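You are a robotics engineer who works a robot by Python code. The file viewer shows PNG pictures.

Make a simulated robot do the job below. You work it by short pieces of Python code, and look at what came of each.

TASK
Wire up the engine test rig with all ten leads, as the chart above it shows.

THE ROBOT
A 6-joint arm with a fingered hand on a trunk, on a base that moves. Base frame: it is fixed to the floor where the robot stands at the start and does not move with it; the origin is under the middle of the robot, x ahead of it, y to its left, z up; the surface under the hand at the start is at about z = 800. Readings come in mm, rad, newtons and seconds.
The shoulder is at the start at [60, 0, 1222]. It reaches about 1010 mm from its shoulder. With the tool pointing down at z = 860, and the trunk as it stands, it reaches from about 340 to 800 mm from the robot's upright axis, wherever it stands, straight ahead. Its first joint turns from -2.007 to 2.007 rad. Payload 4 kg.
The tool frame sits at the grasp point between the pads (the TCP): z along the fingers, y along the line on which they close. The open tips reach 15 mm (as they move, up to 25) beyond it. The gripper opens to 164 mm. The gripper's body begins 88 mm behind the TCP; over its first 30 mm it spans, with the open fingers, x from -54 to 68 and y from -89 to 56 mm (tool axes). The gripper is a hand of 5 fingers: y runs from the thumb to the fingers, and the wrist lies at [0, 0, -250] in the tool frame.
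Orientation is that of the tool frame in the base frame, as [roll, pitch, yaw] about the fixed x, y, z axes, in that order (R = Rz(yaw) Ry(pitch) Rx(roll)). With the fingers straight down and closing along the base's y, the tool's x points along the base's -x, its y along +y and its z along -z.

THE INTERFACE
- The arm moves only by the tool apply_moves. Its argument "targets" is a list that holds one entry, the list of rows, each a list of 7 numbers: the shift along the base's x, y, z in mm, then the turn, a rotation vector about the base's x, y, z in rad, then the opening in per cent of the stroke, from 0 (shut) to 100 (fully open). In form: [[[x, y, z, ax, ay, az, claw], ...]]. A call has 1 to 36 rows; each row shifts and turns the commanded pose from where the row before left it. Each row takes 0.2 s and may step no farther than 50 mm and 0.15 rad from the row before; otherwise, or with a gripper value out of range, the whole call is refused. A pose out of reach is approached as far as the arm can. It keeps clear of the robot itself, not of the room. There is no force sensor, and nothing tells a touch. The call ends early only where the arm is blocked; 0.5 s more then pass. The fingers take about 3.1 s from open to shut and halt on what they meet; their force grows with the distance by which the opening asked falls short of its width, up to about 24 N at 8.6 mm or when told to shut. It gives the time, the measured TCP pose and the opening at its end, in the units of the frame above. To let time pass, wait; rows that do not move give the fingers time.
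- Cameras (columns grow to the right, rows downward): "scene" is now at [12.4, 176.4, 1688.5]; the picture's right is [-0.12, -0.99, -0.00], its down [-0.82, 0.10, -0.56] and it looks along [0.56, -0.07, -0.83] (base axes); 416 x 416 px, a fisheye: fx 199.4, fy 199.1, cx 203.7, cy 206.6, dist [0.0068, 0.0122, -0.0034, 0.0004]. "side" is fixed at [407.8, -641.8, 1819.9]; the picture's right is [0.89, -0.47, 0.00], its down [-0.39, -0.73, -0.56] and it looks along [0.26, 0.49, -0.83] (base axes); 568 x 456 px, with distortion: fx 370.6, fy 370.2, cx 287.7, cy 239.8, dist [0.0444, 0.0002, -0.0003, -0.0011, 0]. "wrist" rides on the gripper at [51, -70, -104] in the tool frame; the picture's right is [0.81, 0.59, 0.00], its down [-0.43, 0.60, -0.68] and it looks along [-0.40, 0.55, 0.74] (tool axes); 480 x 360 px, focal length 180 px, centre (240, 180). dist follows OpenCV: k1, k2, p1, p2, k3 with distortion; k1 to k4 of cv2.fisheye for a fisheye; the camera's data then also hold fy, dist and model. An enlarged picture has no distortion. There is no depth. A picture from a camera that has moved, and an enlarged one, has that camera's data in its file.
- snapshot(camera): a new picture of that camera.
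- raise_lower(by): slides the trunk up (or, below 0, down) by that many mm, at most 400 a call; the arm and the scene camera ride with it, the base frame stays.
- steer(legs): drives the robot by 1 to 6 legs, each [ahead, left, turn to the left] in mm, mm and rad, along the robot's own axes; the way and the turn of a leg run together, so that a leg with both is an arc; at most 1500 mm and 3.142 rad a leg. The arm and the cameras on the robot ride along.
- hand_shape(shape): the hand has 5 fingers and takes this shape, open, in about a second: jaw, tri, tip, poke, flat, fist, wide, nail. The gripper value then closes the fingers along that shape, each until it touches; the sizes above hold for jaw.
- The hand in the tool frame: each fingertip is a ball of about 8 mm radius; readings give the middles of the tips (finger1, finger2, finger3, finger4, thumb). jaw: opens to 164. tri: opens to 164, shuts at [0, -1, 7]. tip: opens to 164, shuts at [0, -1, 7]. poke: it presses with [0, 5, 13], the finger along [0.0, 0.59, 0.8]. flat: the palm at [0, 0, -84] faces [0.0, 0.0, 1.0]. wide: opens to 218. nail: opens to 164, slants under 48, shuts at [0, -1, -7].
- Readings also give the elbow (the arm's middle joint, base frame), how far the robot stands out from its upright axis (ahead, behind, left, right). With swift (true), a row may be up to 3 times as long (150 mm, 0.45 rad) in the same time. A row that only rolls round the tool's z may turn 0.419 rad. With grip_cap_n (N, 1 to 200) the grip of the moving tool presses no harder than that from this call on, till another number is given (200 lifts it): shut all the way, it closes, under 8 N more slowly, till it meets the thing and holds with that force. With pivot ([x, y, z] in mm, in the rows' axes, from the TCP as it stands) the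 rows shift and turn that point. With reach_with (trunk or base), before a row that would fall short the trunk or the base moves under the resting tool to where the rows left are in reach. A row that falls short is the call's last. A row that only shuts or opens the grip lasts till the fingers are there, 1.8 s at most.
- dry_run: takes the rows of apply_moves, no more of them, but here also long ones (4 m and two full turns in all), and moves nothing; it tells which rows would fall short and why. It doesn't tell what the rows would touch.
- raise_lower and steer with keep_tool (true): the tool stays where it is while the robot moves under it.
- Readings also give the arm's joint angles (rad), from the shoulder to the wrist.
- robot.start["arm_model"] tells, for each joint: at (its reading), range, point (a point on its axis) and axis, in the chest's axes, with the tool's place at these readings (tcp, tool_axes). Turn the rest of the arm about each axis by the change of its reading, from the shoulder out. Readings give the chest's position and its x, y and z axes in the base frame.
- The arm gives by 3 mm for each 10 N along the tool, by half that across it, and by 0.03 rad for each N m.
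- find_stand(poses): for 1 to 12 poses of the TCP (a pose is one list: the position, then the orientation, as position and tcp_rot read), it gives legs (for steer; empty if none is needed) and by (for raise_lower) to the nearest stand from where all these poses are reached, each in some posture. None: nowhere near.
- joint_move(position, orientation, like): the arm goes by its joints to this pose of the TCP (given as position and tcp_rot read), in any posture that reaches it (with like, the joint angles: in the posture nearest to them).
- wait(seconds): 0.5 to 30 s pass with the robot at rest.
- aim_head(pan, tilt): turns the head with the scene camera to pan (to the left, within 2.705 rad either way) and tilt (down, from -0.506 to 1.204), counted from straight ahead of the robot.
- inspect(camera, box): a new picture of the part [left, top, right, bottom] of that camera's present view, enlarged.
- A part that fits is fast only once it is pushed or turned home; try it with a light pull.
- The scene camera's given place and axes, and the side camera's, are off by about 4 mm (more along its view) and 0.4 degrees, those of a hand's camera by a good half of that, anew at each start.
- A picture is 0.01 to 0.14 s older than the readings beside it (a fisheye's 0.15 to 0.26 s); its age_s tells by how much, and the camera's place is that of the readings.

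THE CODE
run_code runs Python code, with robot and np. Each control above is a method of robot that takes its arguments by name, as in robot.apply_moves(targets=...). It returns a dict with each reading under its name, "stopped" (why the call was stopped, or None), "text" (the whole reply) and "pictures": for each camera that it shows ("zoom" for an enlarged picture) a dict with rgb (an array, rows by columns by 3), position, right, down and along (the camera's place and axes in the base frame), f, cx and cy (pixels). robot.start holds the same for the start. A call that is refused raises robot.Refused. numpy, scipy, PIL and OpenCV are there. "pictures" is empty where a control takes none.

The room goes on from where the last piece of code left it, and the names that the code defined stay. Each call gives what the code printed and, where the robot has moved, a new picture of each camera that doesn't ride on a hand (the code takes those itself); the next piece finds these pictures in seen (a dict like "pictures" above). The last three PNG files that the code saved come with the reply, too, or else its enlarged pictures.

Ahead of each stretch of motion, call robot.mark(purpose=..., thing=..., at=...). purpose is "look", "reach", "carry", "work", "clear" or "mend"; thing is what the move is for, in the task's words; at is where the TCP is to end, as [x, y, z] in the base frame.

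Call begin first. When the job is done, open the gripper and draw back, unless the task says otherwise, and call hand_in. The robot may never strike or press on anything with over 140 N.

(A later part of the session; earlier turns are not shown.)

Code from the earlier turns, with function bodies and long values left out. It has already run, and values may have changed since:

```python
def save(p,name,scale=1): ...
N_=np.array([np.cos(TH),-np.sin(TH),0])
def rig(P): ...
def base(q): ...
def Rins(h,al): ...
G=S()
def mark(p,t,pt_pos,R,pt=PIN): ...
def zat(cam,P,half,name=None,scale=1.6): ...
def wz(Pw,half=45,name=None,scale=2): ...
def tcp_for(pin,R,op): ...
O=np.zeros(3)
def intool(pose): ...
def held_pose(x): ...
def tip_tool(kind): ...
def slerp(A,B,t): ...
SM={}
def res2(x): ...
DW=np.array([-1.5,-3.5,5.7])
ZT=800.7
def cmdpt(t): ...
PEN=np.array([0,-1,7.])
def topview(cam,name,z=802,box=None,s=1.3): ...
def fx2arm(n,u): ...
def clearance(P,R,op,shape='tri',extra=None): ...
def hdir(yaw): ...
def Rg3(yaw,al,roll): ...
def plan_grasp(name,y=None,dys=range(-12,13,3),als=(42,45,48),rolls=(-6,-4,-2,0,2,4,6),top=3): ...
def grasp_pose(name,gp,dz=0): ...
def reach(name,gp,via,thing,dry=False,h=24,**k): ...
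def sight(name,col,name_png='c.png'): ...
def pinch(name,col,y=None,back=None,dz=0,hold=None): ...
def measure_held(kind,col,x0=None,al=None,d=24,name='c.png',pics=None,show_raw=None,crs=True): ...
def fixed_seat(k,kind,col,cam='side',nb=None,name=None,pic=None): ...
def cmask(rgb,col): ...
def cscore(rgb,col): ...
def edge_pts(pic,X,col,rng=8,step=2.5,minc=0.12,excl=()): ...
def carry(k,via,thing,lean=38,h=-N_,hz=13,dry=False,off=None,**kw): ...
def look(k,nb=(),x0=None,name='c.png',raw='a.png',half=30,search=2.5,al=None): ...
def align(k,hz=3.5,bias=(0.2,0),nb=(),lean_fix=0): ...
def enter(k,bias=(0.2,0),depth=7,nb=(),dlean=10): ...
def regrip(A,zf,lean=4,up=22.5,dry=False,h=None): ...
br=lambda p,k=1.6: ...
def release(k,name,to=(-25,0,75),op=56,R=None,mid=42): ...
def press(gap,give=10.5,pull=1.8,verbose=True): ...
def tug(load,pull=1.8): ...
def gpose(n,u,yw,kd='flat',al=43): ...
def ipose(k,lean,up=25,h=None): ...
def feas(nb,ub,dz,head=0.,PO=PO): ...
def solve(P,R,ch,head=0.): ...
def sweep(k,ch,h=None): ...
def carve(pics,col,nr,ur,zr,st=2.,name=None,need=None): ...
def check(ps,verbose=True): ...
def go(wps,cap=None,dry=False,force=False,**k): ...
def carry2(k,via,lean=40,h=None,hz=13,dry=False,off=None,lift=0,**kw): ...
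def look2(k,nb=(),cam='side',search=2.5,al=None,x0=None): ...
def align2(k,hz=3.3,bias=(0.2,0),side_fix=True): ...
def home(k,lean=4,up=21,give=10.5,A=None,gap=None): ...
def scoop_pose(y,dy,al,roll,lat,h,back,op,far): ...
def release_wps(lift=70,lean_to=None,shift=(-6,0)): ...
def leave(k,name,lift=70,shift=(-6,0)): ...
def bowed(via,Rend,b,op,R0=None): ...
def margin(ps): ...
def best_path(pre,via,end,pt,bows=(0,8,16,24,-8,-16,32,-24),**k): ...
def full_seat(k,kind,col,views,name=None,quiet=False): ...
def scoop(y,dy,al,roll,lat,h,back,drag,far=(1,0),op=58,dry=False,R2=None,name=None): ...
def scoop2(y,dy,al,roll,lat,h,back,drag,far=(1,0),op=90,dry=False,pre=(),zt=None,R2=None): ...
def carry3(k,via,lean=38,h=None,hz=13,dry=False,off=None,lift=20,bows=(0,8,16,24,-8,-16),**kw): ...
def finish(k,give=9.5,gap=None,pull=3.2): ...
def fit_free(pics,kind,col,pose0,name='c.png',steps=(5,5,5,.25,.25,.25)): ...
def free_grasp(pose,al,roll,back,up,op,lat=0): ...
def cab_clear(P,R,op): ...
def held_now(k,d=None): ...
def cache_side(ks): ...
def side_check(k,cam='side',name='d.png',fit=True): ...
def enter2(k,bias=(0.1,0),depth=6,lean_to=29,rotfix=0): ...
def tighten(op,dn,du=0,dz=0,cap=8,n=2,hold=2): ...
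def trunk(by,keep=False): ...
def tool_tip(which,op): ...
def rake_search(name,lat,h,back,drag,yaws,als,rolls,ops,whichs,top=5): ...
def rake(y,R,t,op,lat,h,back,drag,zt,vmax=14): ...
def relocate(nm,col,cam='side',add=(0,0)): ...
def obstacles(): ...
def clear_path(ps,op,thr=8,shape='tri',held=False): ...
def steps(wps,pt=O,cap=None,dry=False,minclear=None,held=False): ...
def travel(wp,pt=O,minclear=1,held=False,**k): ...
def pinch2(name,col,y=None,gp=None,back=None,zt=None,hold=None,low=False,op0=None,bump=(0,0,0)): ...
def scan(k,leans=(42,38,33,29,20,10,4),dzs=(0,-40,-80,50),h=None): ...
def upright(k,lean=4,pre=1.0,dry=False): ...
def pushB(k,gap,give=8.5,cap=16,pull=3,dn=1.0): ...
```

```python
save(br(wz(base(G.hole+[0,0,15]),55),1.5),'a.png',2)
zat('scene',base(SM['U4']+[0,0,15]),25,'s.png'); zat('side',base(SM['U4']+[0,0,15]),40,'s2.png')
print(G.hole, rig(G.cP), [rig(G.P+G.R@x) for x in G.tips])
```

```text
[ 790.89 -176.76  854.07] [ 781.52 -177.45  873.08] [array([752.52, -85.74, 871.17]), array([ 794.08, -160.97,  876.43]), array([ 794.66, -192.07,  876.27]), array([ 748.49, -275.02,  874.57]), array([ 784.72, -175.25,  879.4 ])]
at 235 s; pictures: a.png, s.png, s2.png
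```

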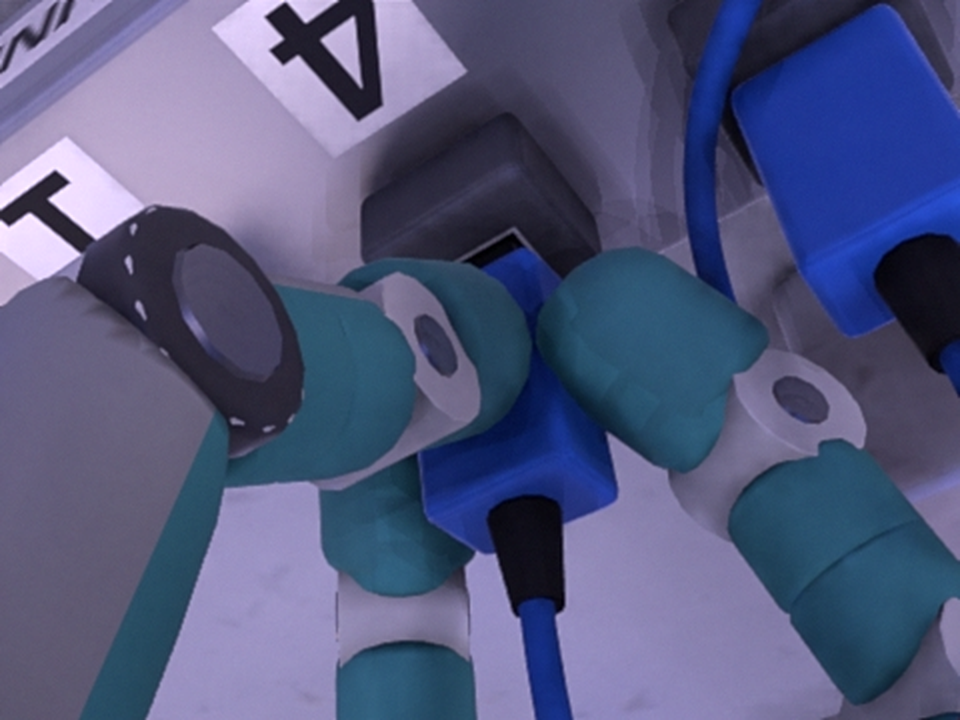

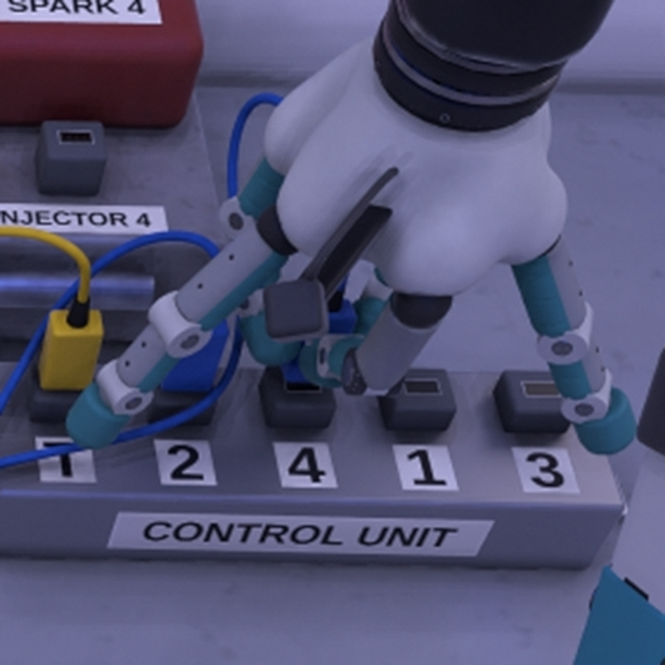

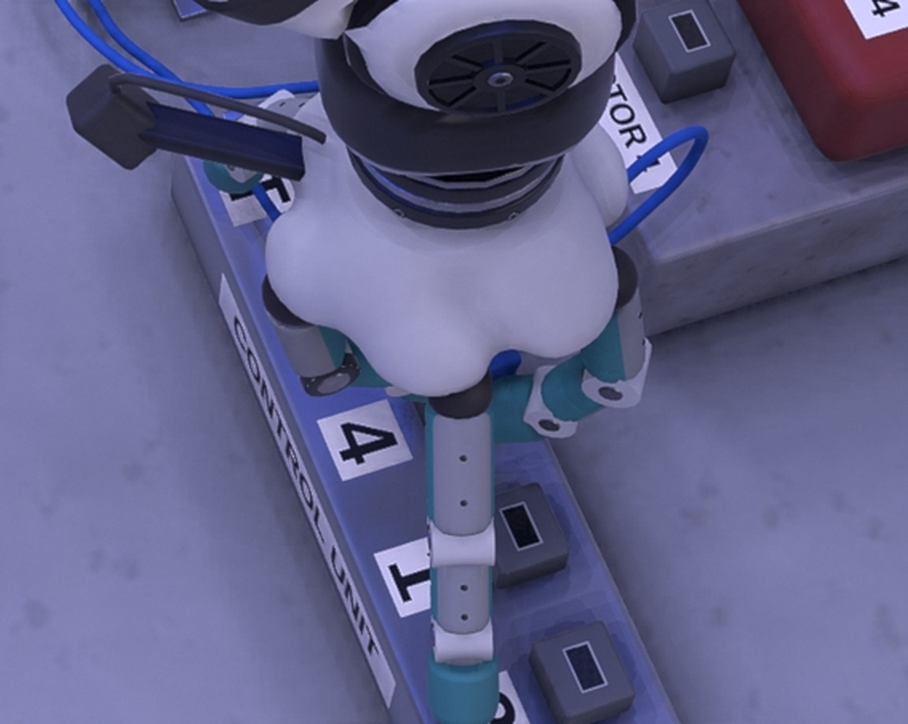

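```python
R1=G.cR; tg=base([G.hole[0],G.hole[1],G.hole[2]+6+21]); Pe=tg-R1@PEN; p0=G.cP.copy(); print(rig(Pe),rig(p0))
wp=[(p0+[0,0,4],R1,12),(p0+base([0,0,6]),R1,28),(p0+base([1.5,0,8]),R1,40),(p0*.45+Pe*.55+[0,0,3],R1,45),(Pe+base([1,0,0]),R1,42),(Pe+base([.5,0,0]),R1,31),(Pe,R1,21),(Pe,R1,4)]
for w in wp[2:6]: clear_path([(w[0],w[1])],w[2],thr=4)
mark('mend',G.thing,tg,R1,PEN); go(wp,pt=O,vmax=7,omax=10,ease=False,cap=200)
G.A1=wz(base(G.hole+[0,0,6]),34); save(br(G.A1),'a.png',1.5)
```

```text
[ 791.4  -176.76  888.12] [ 781.52 -177.45  873.08]
  rows 10 q end [ 0.39  0.52  1.64  0.02  0.92 -0.25] min|J6| 0.88 max step 0.02
t 239.9 stopped None | tcp rig [ 790.23 -177.18  888.8 ] meas-cmd [-1.17 -0.42  0.68] rot [-4.   5.2 -0.1] w 23.6 q [ 0.39  0.51  1.64  0.02  0.92 -0.24]
   tips [[94.1, -29.5, 3.7], [8.1, 13.0, 2.5], [-7.9, 12.5, 4.1], [-90.5, -28.6, 5.2], [-0.6, -12.1, 3.1]]
at 240 s; pictures: scene, side, a.png
```

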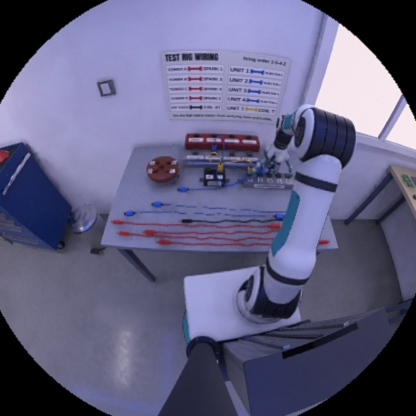

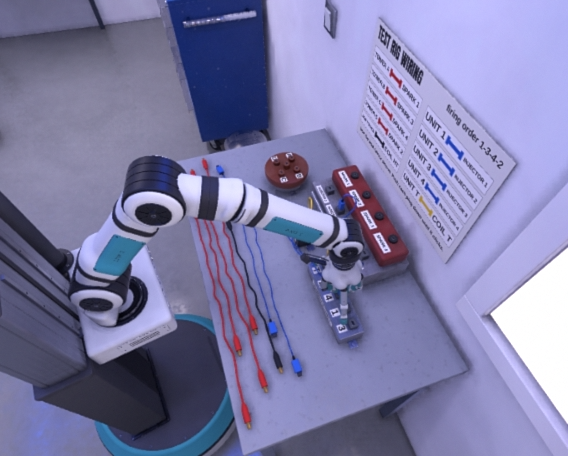

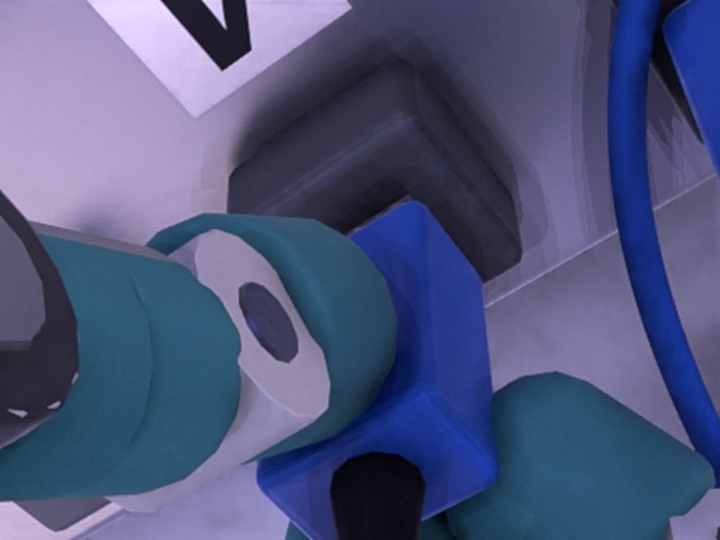

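```python
G.mc0=0.7
mark('work',G.thing,G.cP+G.cR@PEN-[0,0,6],G.cR,PEN)
finish('U4',give=9.5,gap=5.5)
```

```text
t 240.7 stopped None | tcp rig [ 792.32 -175.03  881.9 ] meas-cmd [0.93 1.73 8.78] rot [-5.  -1.8 -1.1] w 24.0 q [ 0.38  0.52  1.65  0.01  0.9  -0.24]
   tips [[88.8, -29.0, 4.9], [7.0, 13.6, 3.2], [-6.5, 12.6, 3.0], [-90.2, -28.9, 5.3], [-0.3, -11.0, 1.7]]
  went down 6.9, give 8.8
t 241.3 stopped None | tcp rig [ 790.13 -175.27  882.2 ] meas-cmd [-1.26  1.49 -2.2 ] rot [-5.   4.2 -0.1] w 23.5 q [ 0.38  0.52  1.65  0.02  0.91 -0.24]
   tips [[88.8, -29.0, 4.9], [7.7, 12.8, 4.2], [-6.7, 13.3, 4.6], [-90.2, -28.9, 5.3], [0.0, -11.2, 2.7]]
  came up 0.3
at 241 s; pictures: scene, side, a.png
```

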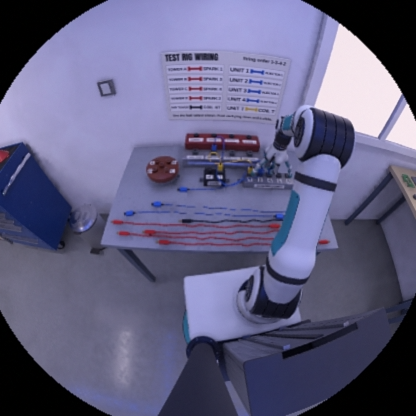

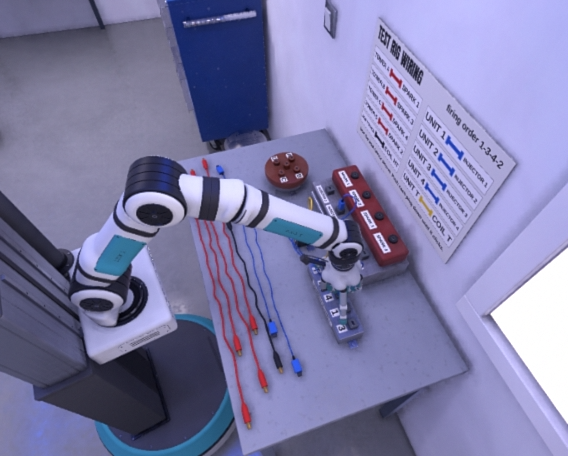

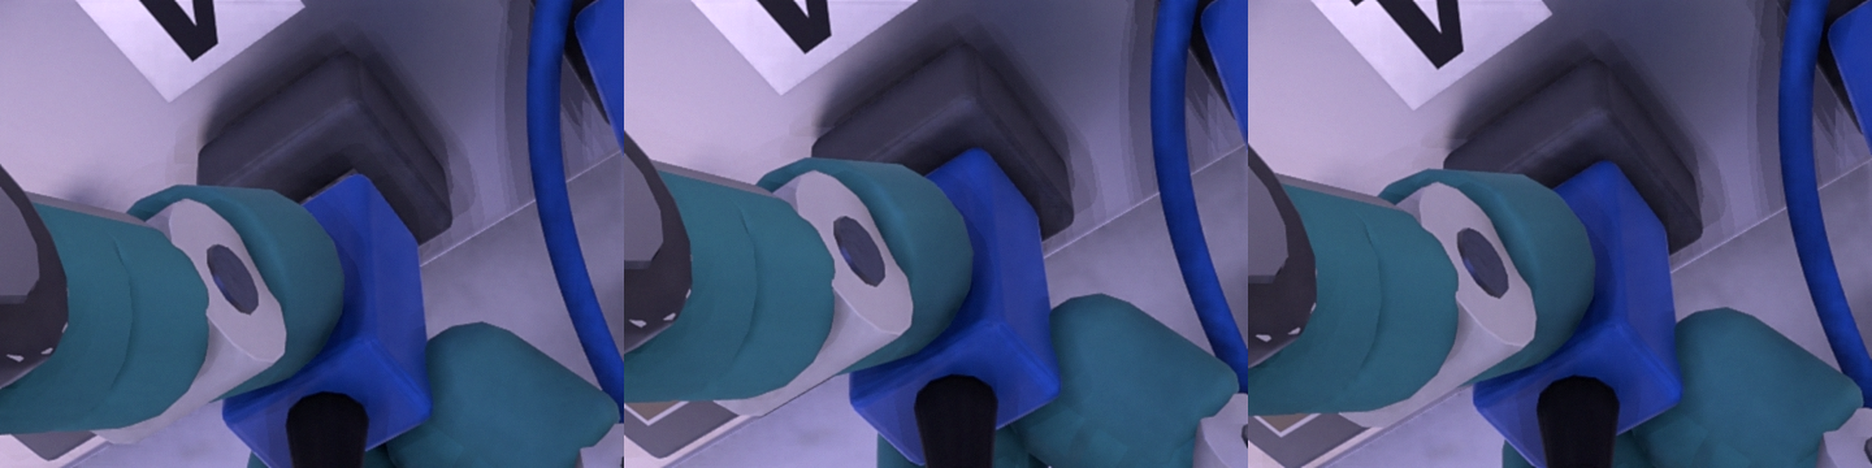

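```python
leave('U4','b1R',lift=75,shift=(-10,0))
topview('side','t.png');
full_seat('U4','flat','blue',[('side',['U1','U3']),('scene',['U1','U3'])],'a.png');
```

```text
t 243.2 stopped None | tcp rig [ 780.48 -175.66  960.1 ] meas-cmd [-0.92  1.1   0.7 ] rot [-5.   4.2 -0.1] w 53.5 q [ 0.39  0.4   1.62  0.01  1.06 -0.24]
   tips [[112.2, -35.7, -9.4], [21.5, 27.2, 5.8], [-20.1, 27.5, 6.8], [-108.1, -36.0, -5.9], [-0.5, -33.8, 6.7]]
   U4 gap 0.4 n 0.1 u 0.8 tilts -2.3 0.1 yaw -0.5 0.06 [41, 72]
at 243 s; pictures: scene, side, t.png, a.png
```

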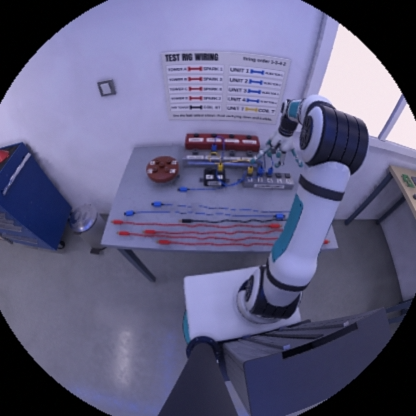

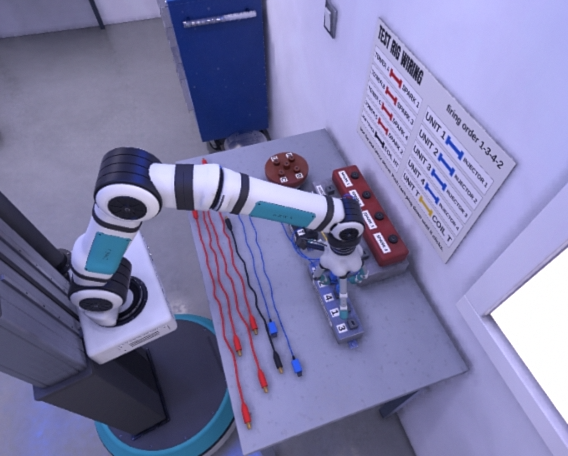

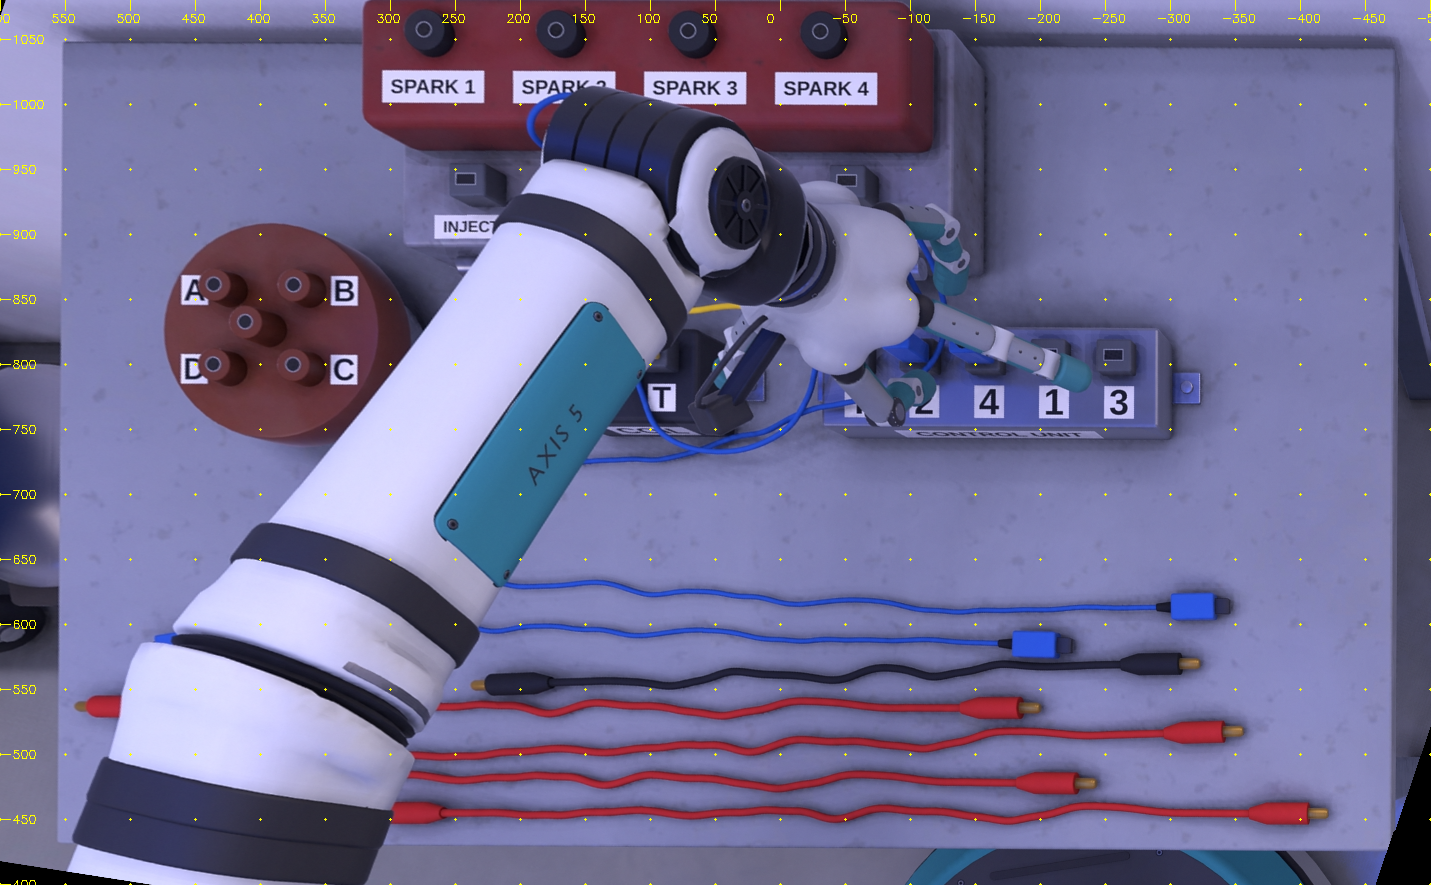

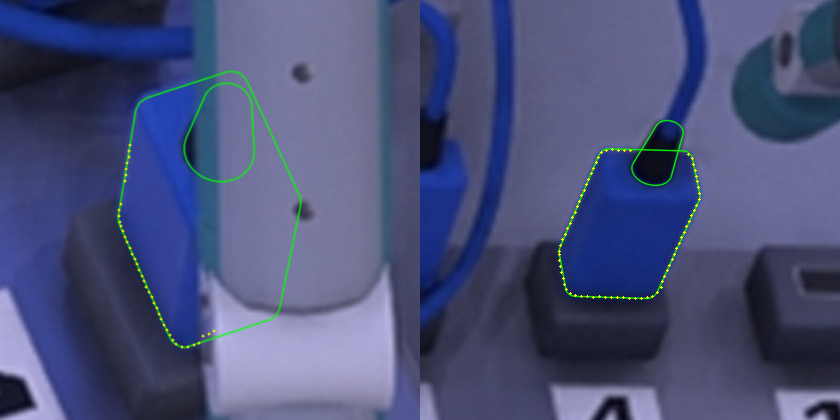

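```python
zat('scene',base([780,40,850]),48,'s.png')
yy=relocate('b1L','blue',cam='scene'); print(G.lying['b1L'])
gp=plan_grasp('b1L')
```

```text
plug [716.39 242.12 807.8 ] yaw deg 93.5 res 0.08 n 38
(np.float64(716.3901737720686), np.float64(242.1235286732921), np.float64(1.6322799213356354), 'flat')
   4.2 (-12, 48, 0, {})
   3.9 (-12, 45, -2, {})
   3.5 (-12, 48, -2, {})
at 243 s; pictures: s.png, c.png
```

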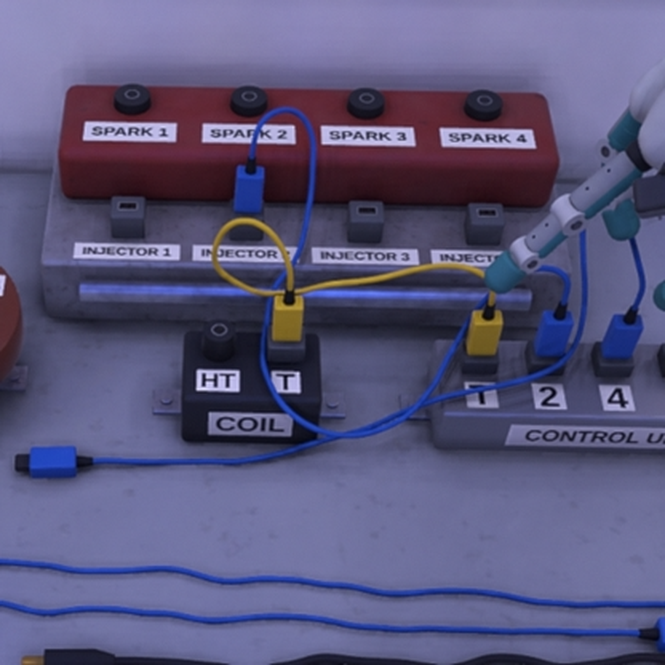

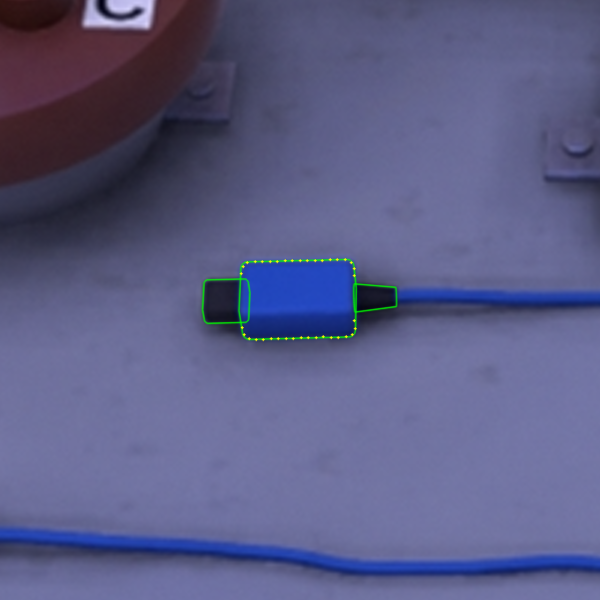

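```python
G.lying['b1L']=(718.0,241.3,1.625,'flat')
gp=(-10,46,-1)
via=[((715,-160,985),.05),((665,0,975),.4),((685,190,915),.9)]
ps=reach('b1L',gp,via,G.thing,dry=True); print(G.qs)
```

```text
rows 19 q end [-0.07  0.51  1.97  1.2   0.77  0.95] min|J6| 0.77 max step 0.12
[[ 0.4   0.35  1.67  0.03  1.06 -0.24]
 [ 0.41  0.26  1.77  0.04  1.07 -0.22]
 [ 0.4   0.22  1.81  0.06  1.1  -0.15]
 [ 0.37  0.2   1.84  0.1   1.13 -0.04]
 [ 0.34  0.19  1.86  0.14  1.15  0.08]
 [ 0.29  0.17  1.89  0.2   1.16  0.2 ]
 [ 0.25  0.16  1.92  0.25  1.17  0.32]
 [ 0.22  0.16  1.94  0.32  1.16  0.42]
 [ 0.19  0.16  1.96  0.38  1.15  0.52]
 [ 0.16  0.17  1.98  0.45  1.13  0.61]
 [ 0.13  0.18  1.99  0.52  1.1   0.7 ]
 [ 0.1   0.2   2.01  0.6   1.07  0.78]
 [ 0.08  0.22  2.02  0.68  1.03  0.85]
 [ 0.05  0.25  2.03  0.76  0.98  0.9 ]
 [ 0.02  0.28  2.04  0.86  0.93  0.95]
 [-0.01  0.32  2.05  0.97  0.87  0.98]
 [-0.04  0.39  2.02  1.07  0.82  0.98]
 [-0.06  0.47  1.99  1.16  0.79  0.96]
 [-0.07  0.51  1.97  1.2   0.77  0.95]]
at 243 s; pictures: none, as the robot has not moved
```

```python
reach('b1L',gp,via,G.thing)
y=sight('b1L','blue'); print(y)
plan_grasp('b1L',y=(y[0],y[1],y[3],'flat'))
```

```text
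rows 19 q end [-0.07  0.51  1.97  1.2   0.77  0.95] min|J6| 0.77 max step 0.12
  rows 19 q end [-0.07  0.51  1.97  1.2   0.77  0.95] min|J6| 0.77 max step 0.12
t 248.0 stopped None | tcp rig [721.92 233.7  859.5 ] meas-cmd [0.98 1.26 1.68] rot [-1.2  1.6  7. ] w 56.7 q [-0.07  0.5   1.97  1.19  0.78  0.96]
   tips [[112.0, -36.9, -10.8], [21.6, 30.4, 7.7], [-21.6, 30.3, 6.8], [-112.9, -37.5, -11.0], [0.5, -36.8, 7.1]]
  plug [721.32 240.02 808.36] yaw deg 93.4 res 0.15 n 101
[721.32 240.02 808.36   1.63]
   4.4 (-9, 48, 0, {})
   3.8 (-9, 48, -2, {})
   3.7 (-12, 48, 0, {})
at 248 s; pictures: scene, side, a.png, c.png
```

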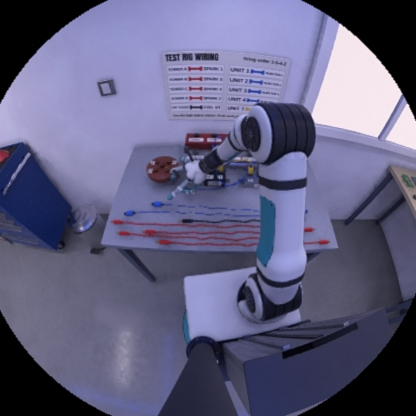

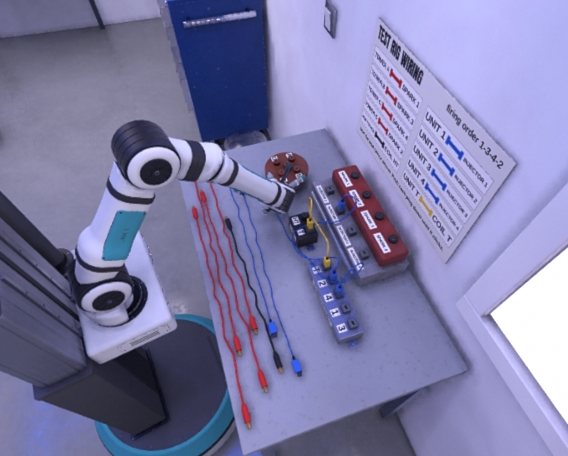

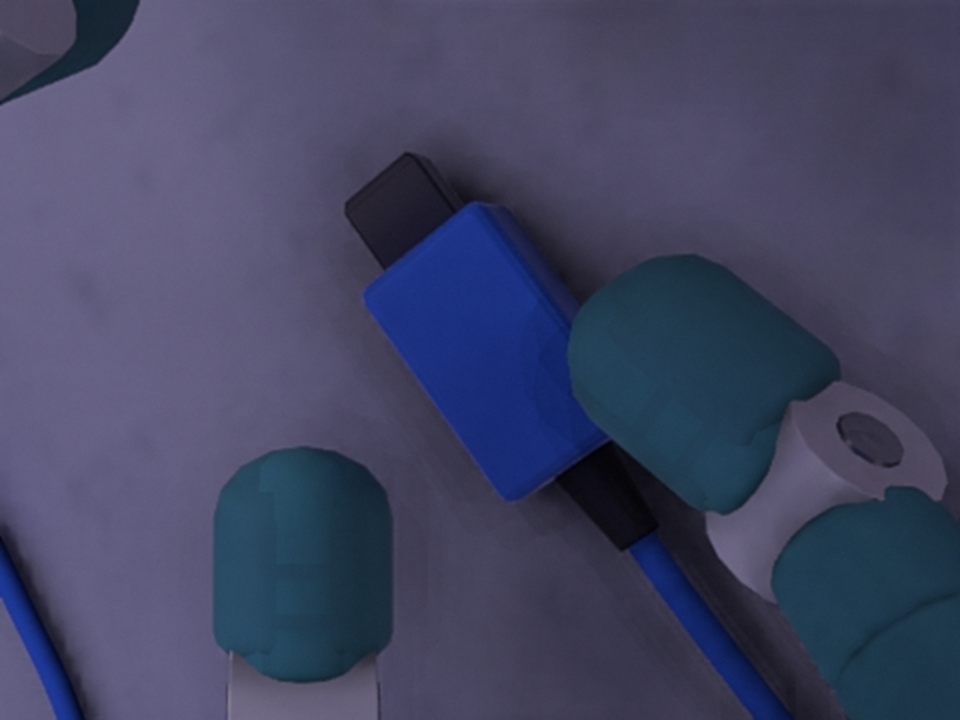

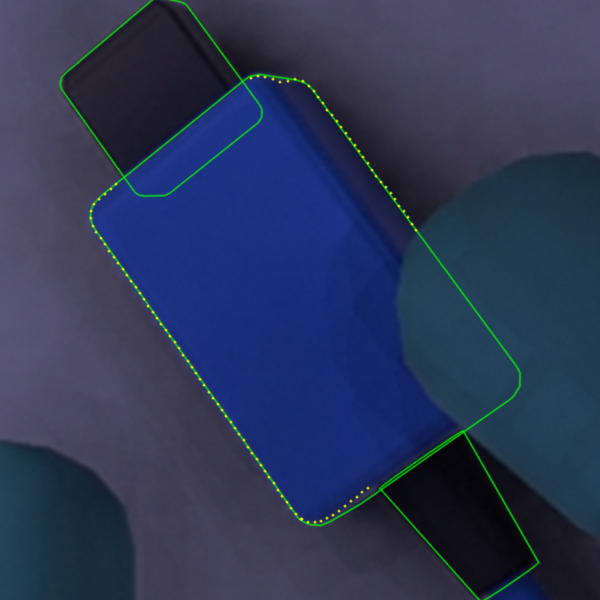

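```python
G.target='b1L'
for al in (45,46.5):
    R=Rg3(y[3]+np.radians(-9),al,0); pin=base([y[0],y[1],ZT+7.3])-24*hdir(y[3])
    print(al,[{'-'.join(k):round(float(v),1) for k,v in clearance(tcp_for(pin,R,op),R,op).items() if v<6} for op in (58,43)])
pinch2('b1L','blue',gp=(-9,46,0),back=24)
```

```text
45 [{'f3-table': -0.7, 'f2-table': -0.7}, {'f3-table': -0.7, 'f2-table': -0.7, 'f2-coil': 2.2}]
46.5 [{'f3-table': -0.7, 'f2-table': -0.7}, {'f3-table': -0.7, 'f2-table': -0.7, 'f2-coil': 4.4}]
  near: {'f3-table': (-0.1, 0), 'f2-table': (-0.1, 0)}
t 250.3 stopped None | tcp rig [725.06 229.13 830.6 ] meas-cmd [1.12 0.82 1.43] rot [2.7 0.7 2.8] w 33.5 q [-0.05  0.58  1.94  1.21  0.79  0.9 ]
   tips [[108.0, -34.3, -6.8], [16.8, 23.0, 9.2], [-17.0, 22.8, 7.5], [-109.2, -34.3, -7.6], [0.7, -24.1, 5.9]]
  held: face [-2.17  4.08 24.76] alpha,lean,roll [45.73 -7.78 -0.06] | pinch behind face 25.0 off axis [-1.32  1.38 -0.  ] (np.float64(0.2), 220)
at 250 s; pictures: scene, side, a.png, c.png
```

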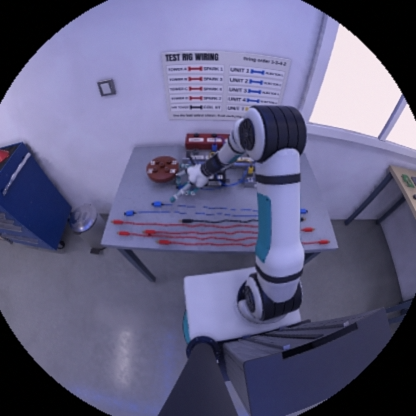

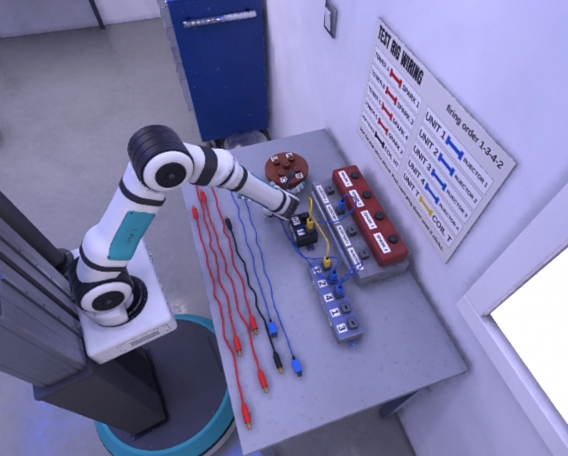

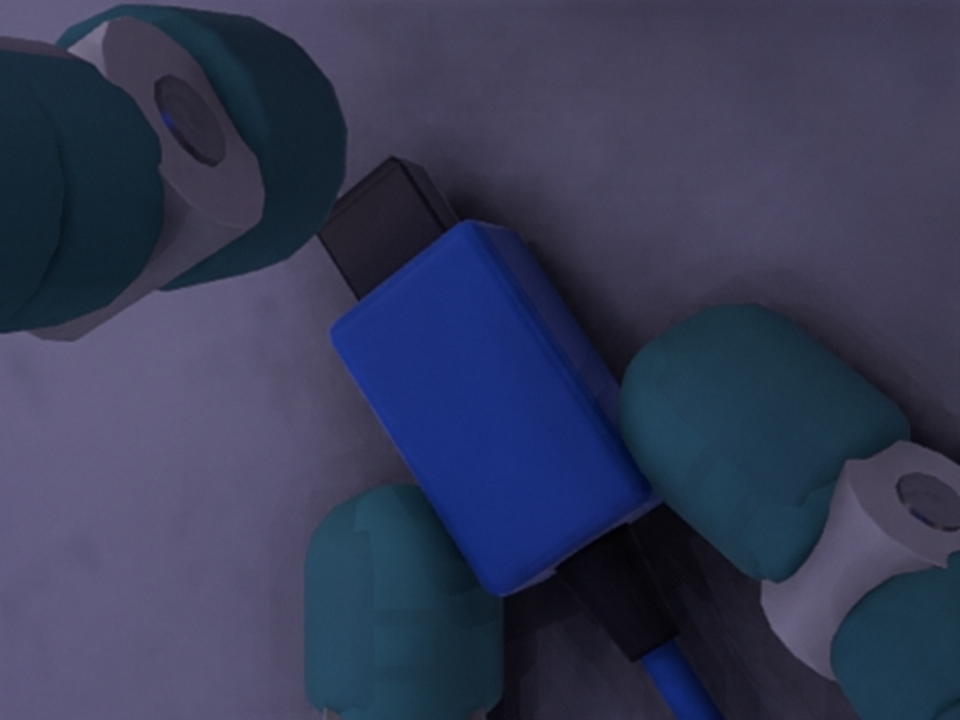

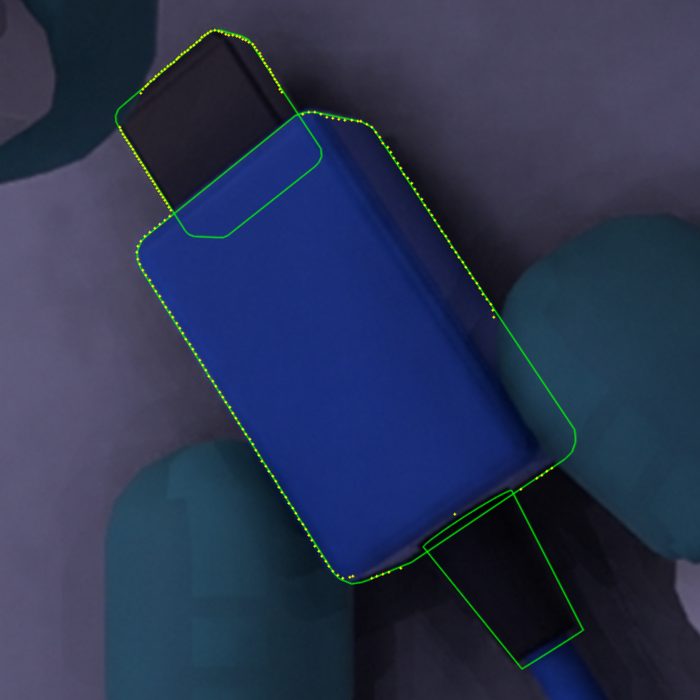

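```python
G.held=held_pose([0,G.hx[1],G.hx[2],46,0,0]) if False else G.held
h0=G.held; G.held=intool(held_pose([0.3,G.hx[1],G.hx[2],46,0,0]))
via=[((680,215,875),.1),((645,130,925),.35),((670,30,975),.65),((780,-55,985),.92),((875,-88,940),1)]
ps=carry3('I4',via,lean=38,dry=True,off=(-3,-4.5,6.5),lift=28); print(G.qs)
scan('I4')
```

```text
  bow 0 margin 0.16 min|J6| 0.22 step 0.13
  rows 23 q end [ 0.24  0.42  1.85  0.25  0.22 -0.32] min|J6| 0.22 max step 0.13
[[-0.06  0.54  1.94  1.16  0.79  0.95]
 [-0.06  0.46  1.96  1.07  0.8   0.99]
 [-0.04  0.33  2.07  0.99  0.8   0.96]
 [-0.03  0.25  2.11  0.88  0.8   0.96]
 [-0.03  0.17  2.15  0.78  0.8   0.95]
 [-0.02  0.11  2.17  0.68  0.8   0.93]
 [-0.01  0.05  2.19  0.59  0.8   0.9 ]
 [-0.01  0.01  2.19  0.5   0.81  0.87]
 [ 0.   -0.02  2.19  0.42  0.81  0.83]
 [ 0.01 -0.06  2.19  0.34  0.81  0.79]
 [ 0.03 -0.09  2.19  0.27  0.8   0.73]
 [ 0.04 -0.12  2.19  0.21  0.78  0.66]
 [ 0.06 -0.15  2.21  0.16  0.75  0.57]
 [ 0.09 -0.15  2.21  0.12  0.71  0.48]
 [ 0.11 -0.13  2.2   0.09  0.65  0.38]
 [ 0.14 -0.09  2.17  0.07  0.59  0.27]
 [ 0.17 -0.04  2.13  0.07  0.52  0.15]
 [ 0.19  0.01  2.1   0.08  0.45  0.02]
 [ 0.22  0.11  2.03  0.12  0.39 -0.08]
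 [ 0.24  0.22  1.96  0.16  0.33 -0.19]
 [ 0.24  0.32  1.89  0.2   0.27 -0.27]
 [ 0.24  0.4   1.84  0.23  0.25 -0.29]
 [ 0.24  0.42  1.85  0.25  0.22 -0.32]]
I4 0 42:(0.53 0.11 -0.59) 38:(0.24 0.22 -0.30) 33:(0.13 0.35 -0.19) 29:(0.09 0.46 -0.15) 20:(0.04 0.71 -0.10) 10:(0.01 0.98 -0.08) 4:(0.01 1.15 -0.07)
I4 -40 42:(0.30 0.19 -0.36) 38:(0.18 0.30 -0.23) 33:(0.10 0.43 -0.16) 29:(0.07 0.54 -0.13) 20:(0.04 0.79 -0.09) 10:(0.01 1.06 -0.07) 4:(0.00 1.23 -0.07)
I4 -80 42:(0.21 0.28 -0.27) 38:(0.14 0.38 -0.19) 33:(0.09 0.52 -0.14) 29:(0.06 0.63 -0.12) 20:(0.03 0.87 -0.09) 10:(0.01 1.14 -0.07) 4:(0.00 1.32 -0.07)
I4 50 42:(1.62 0.06 -1.68) 38:(0.44 0.12 -0.50) 33:(0.18 0.25 -0.24) 29:(0.11 0.36 -0.17) 20:(0.04 0.61 -0.10) 10:(0.02 0.89 -0.08) 4:(0.01 1.06 -0.07)
at 250 s; pictures: none, as the robot has not moved
```

```python
def part(k,via,lean=38,lift=20,h=None,**kw):
    """first stretch of a carry, up to the last via point"""
    h=-N_ if h is None else h; Ri=Rins(h,lean); tt=tip_tool(G.kind); t0=G.cP+G.cR@tt; op=G.open; G.target=None
    wp=([(t0+[0,0,lift],slerp(G.cR,Ri,.02),op)] if lift else [])+[(base(p),slerp(G.cR,Ri,s),op) for p,s in via]
    mark('carry',G.thing,base(SM[k]+DW),Ri,tt); travel(wp,pt=tt,held=True,**kw)
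part('I4',[((680,215,875),.1),((645,130,925),.35),((670,30,975),.65),((705,-10,983),.8)],lift=28)
measure_held('flat','blue',al=48,d=25)
zat('scene',base([780,0,880]),50,'s.png'); zat('side',base([780,-40,860]),60,'s2.png');
```

```text
rows 17 q end [ 0.1  -0.15  2.22  0.06  0.61  0.35] min|J6| 0.61 max step 0.13
t 254.9 stopped None | tcp rig [ 693.04  -11.47 1014.4 ] meas-cmd [-0.78  1.9   1.01] rot [-1.1  6.2  3.7] w 35.5 q [ 0.1  -0.15  2.21  0.05  0.62  0.35]
   tips [[113.6, -36.4, -11.2], [16.0, 21.3, 7.0], [-16.3, 22.1, 7.3], [-111.8, -35.4, -11.0], [-0.1, -26.5, 6.8]]
  held: face [-2.49  0.54 22.23] alpha,lean,roll [54.89 -6.65 -1.53] | pinch behind face 26.1 off axis [-0.68 -0.18  0.  ] (np.float64(0.24), 229)
at 255 s; pictures: scene, side, c.png, s.png, s2.png
```

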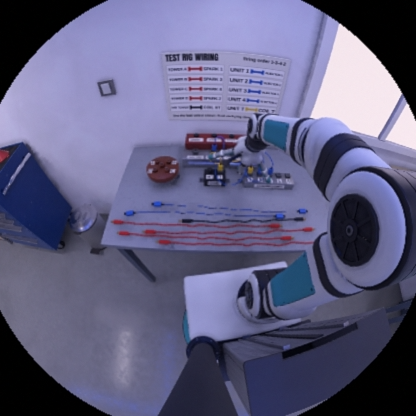

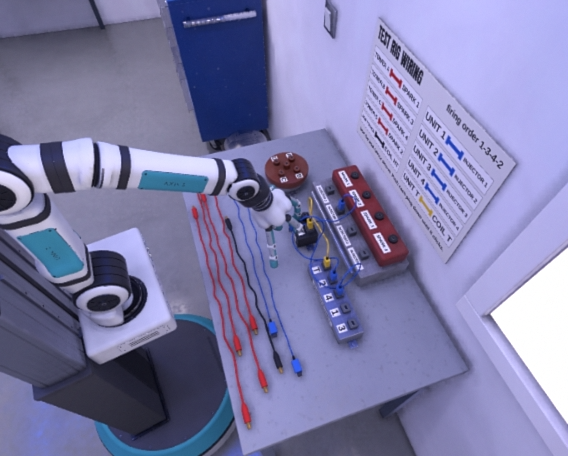

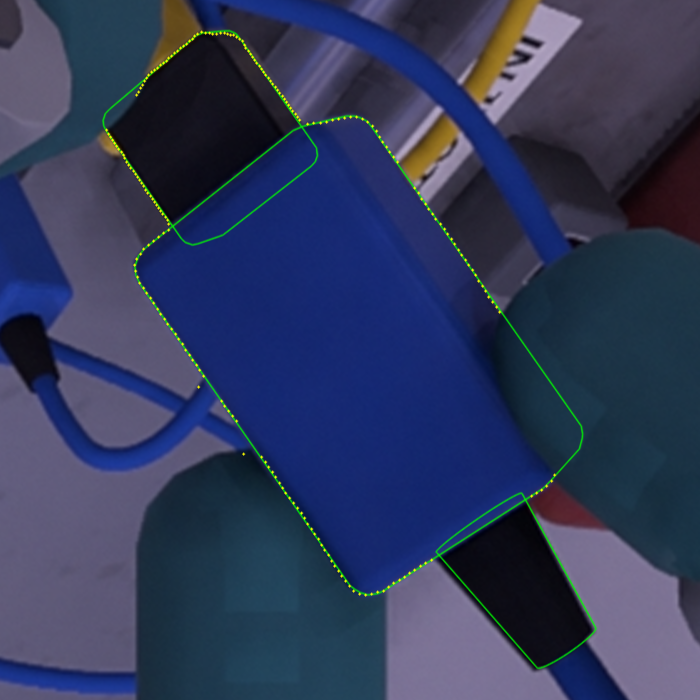

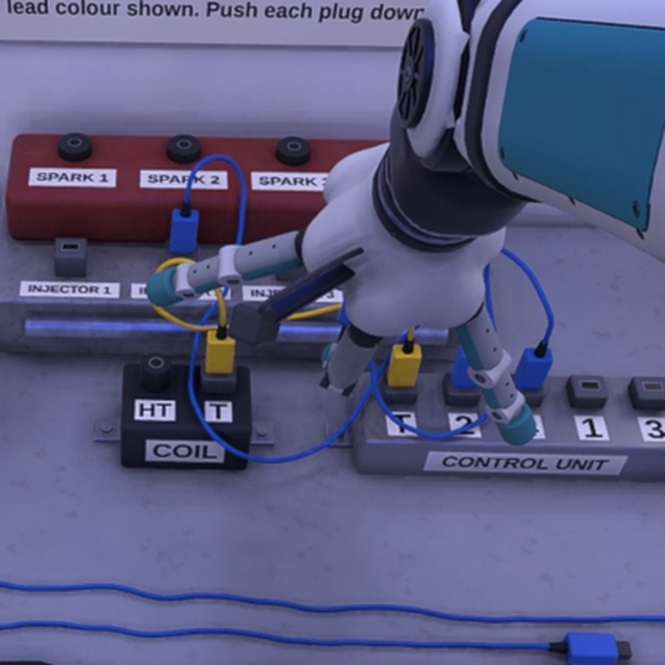

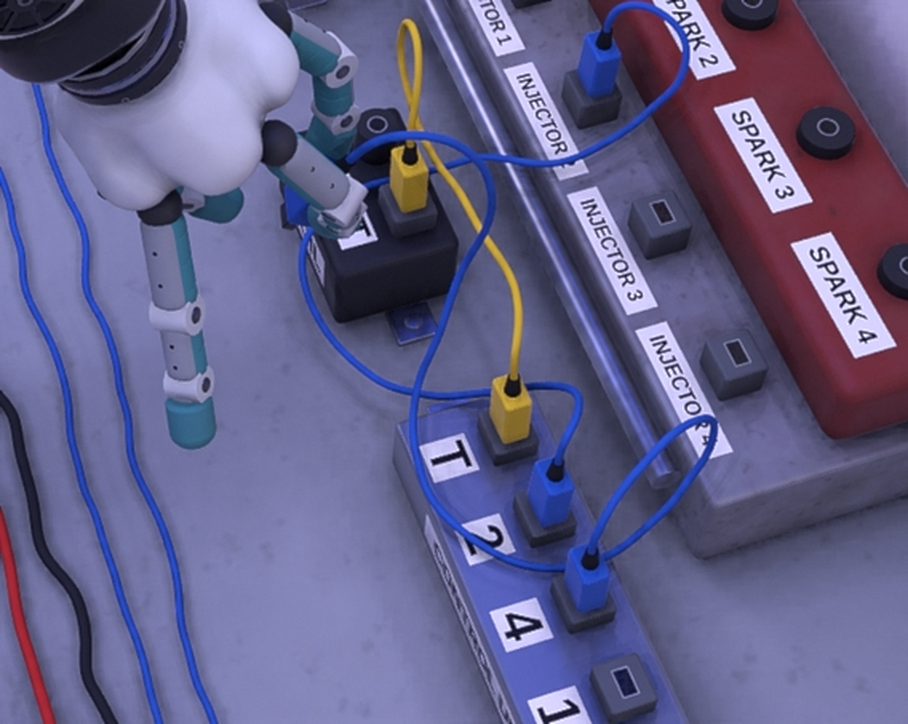

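```python
via=[((750,-70,985),.7),((835,-98,968),.95),((892,-93,928),1)]
carry3('I4',via,lean=39,off=(-3,-4.5,6.5),lift=0,bows=(0,))
look2('I4',nb=('I3',))
```

```text
bow 0 margin 0.17 min|J6| 0.22 step 0.21
  rows 9 q end [ 0.26  0.43  1.84  0.52  0.22 -0.48] min|J6| 0.22 max step 0.21
t 257.4 stopped None | tcp rig [895.95 -89.95 921.5 ] meas-cmd [-0.36 -0.6  -0.03] rot [-3.6  5.3  1.9] w 36.6 q [ 0.26  0.43  1.84  0.5   0.23 -0.46]
   tips [[113.6, -36.4, -11.2], [15.7, 20.8, 5.8], [-14.5, 20.4, 6.7], [-111.8, -35.4, -11.0], [-0.1, -26.5, 6.8]]
  held: face [-1.3   0.21 21.14] alpha,lean,roll [55.54 -4.32 -3.45] | pinch behind face 25.3 off axis [ 0.04 -0.74 -0.  ] (np.float64(0.24), 159)
  rims: shift [-2.79 -4.79  8.24] res 0.35 [('I4', 14), ('I3', 31)]
  own rim [-0.68 -0.04 -0.  ] tip - hole [-0.65  1.86 12.02] tilt n,u deg [-16.85   2.09] width axis [-0.02  1.    0.05]
  fixed rim [-0.34 -1.4   0.  ] hole correction [ 0.09 -0.04 -0.06] n 28
  => tip - hole [-0.74  1.9  12.07]
at 258 s; pictures: scene, side, b.png, d.png, a.png
```

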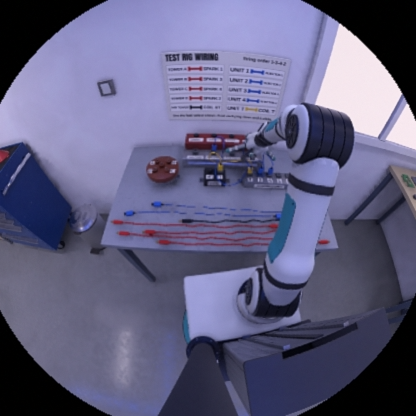

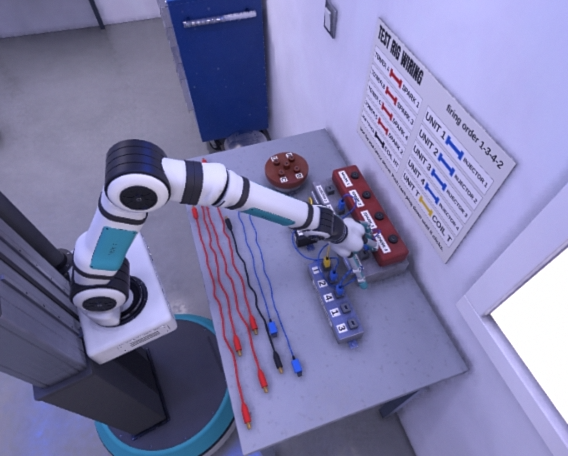

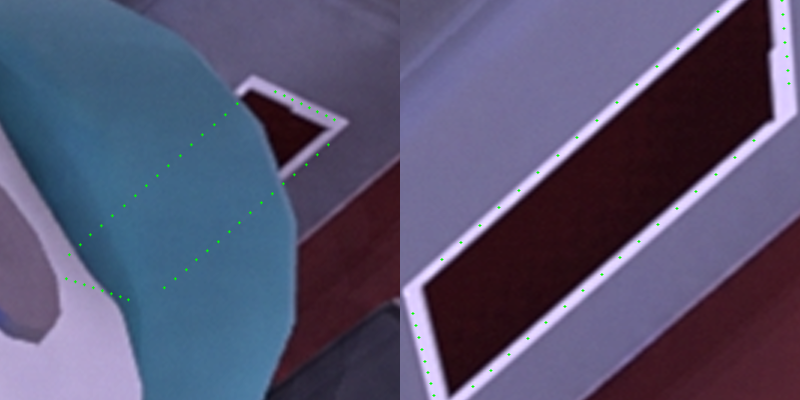

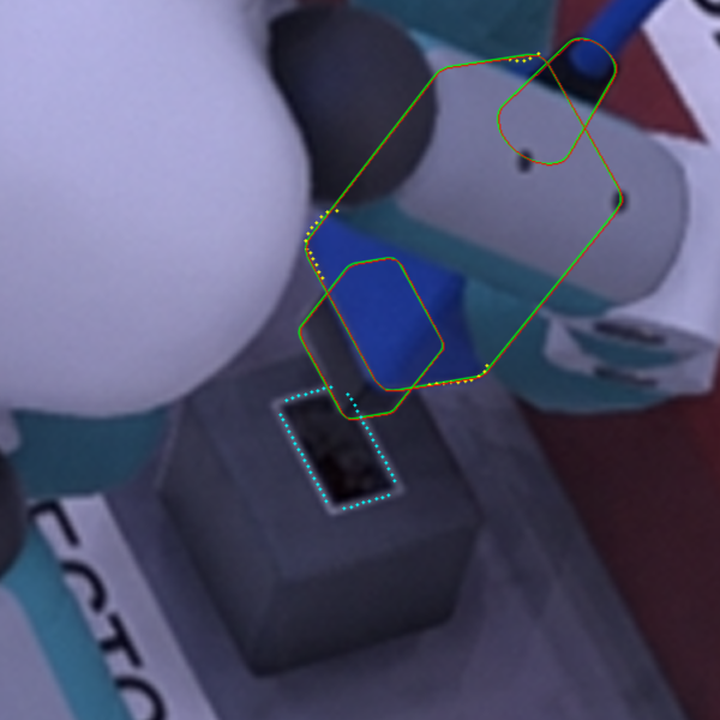

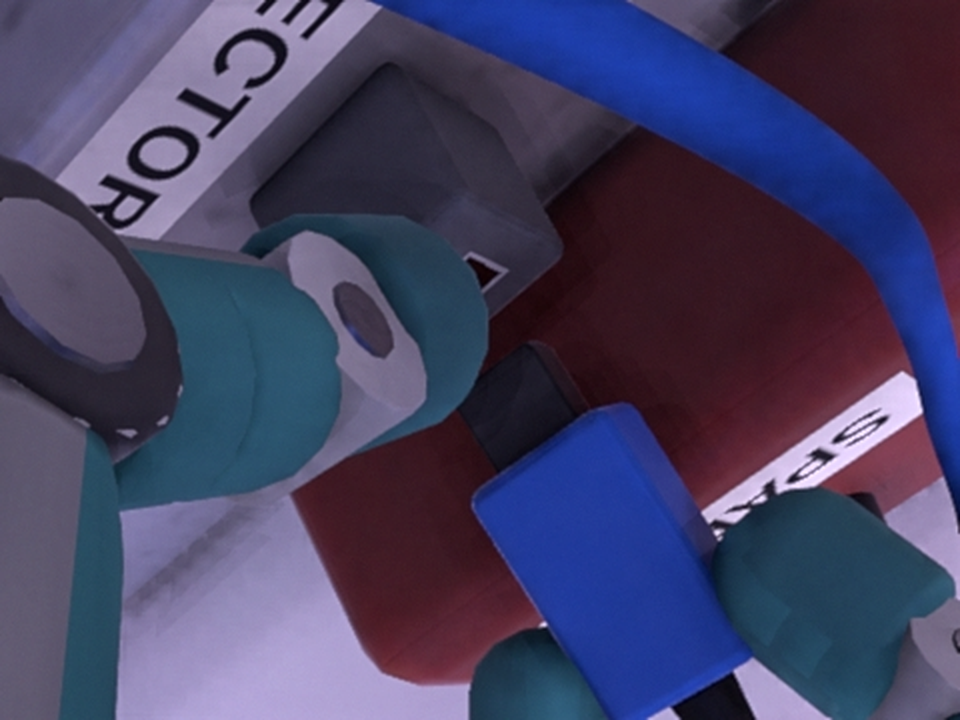

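```python
align2('I4',hz=3.0)
look2('I4',nb=('I3',))
```

```text
t 258.6 stopped None | tcp rig [896.91 -89.6  911.4 ] meas-cmd [-0.36  0.2  -1.02] rot [0.9 8.2 3.2] w 35.2 q [ 0.24  0.44  1.84  0.26  0.19 -0.23]
   tips [[113.6, -36.4, -11.2], [15.3, 20.8, 7.3], [-15.8, 20.7, 6.5], [-111.8, -35.4, -11.0], [-0.1, -26.5, 6.8]]
  held: face [-1.16 -0.02 21.73] alpha,lean,roll [55.18 -4.21 -3.35] | pinch behind face 25.5 off axis [-0.94 -0.37 -0.  ] (np.float64(0.27), 182)
  rims: shift [-4.14 -5.86  8.64] res 0.26 [('I4', 14), ('I3', 47)]
  own rim [-0.96 -0.03 -0.  ] tip - hole [2.11 1.34 1.89] tilt n,u deg [-16.62   0.31] width axis [0.   1.   0.01]
  fixed rim [-0.34 -1.4   0.  ] hole correction [-0.46  0.22  0.26] n 27
  => tip - hole [2.57 1.11 1.64]
at 259 s; pictures: scene, side, b.png, d.png, a.png
```

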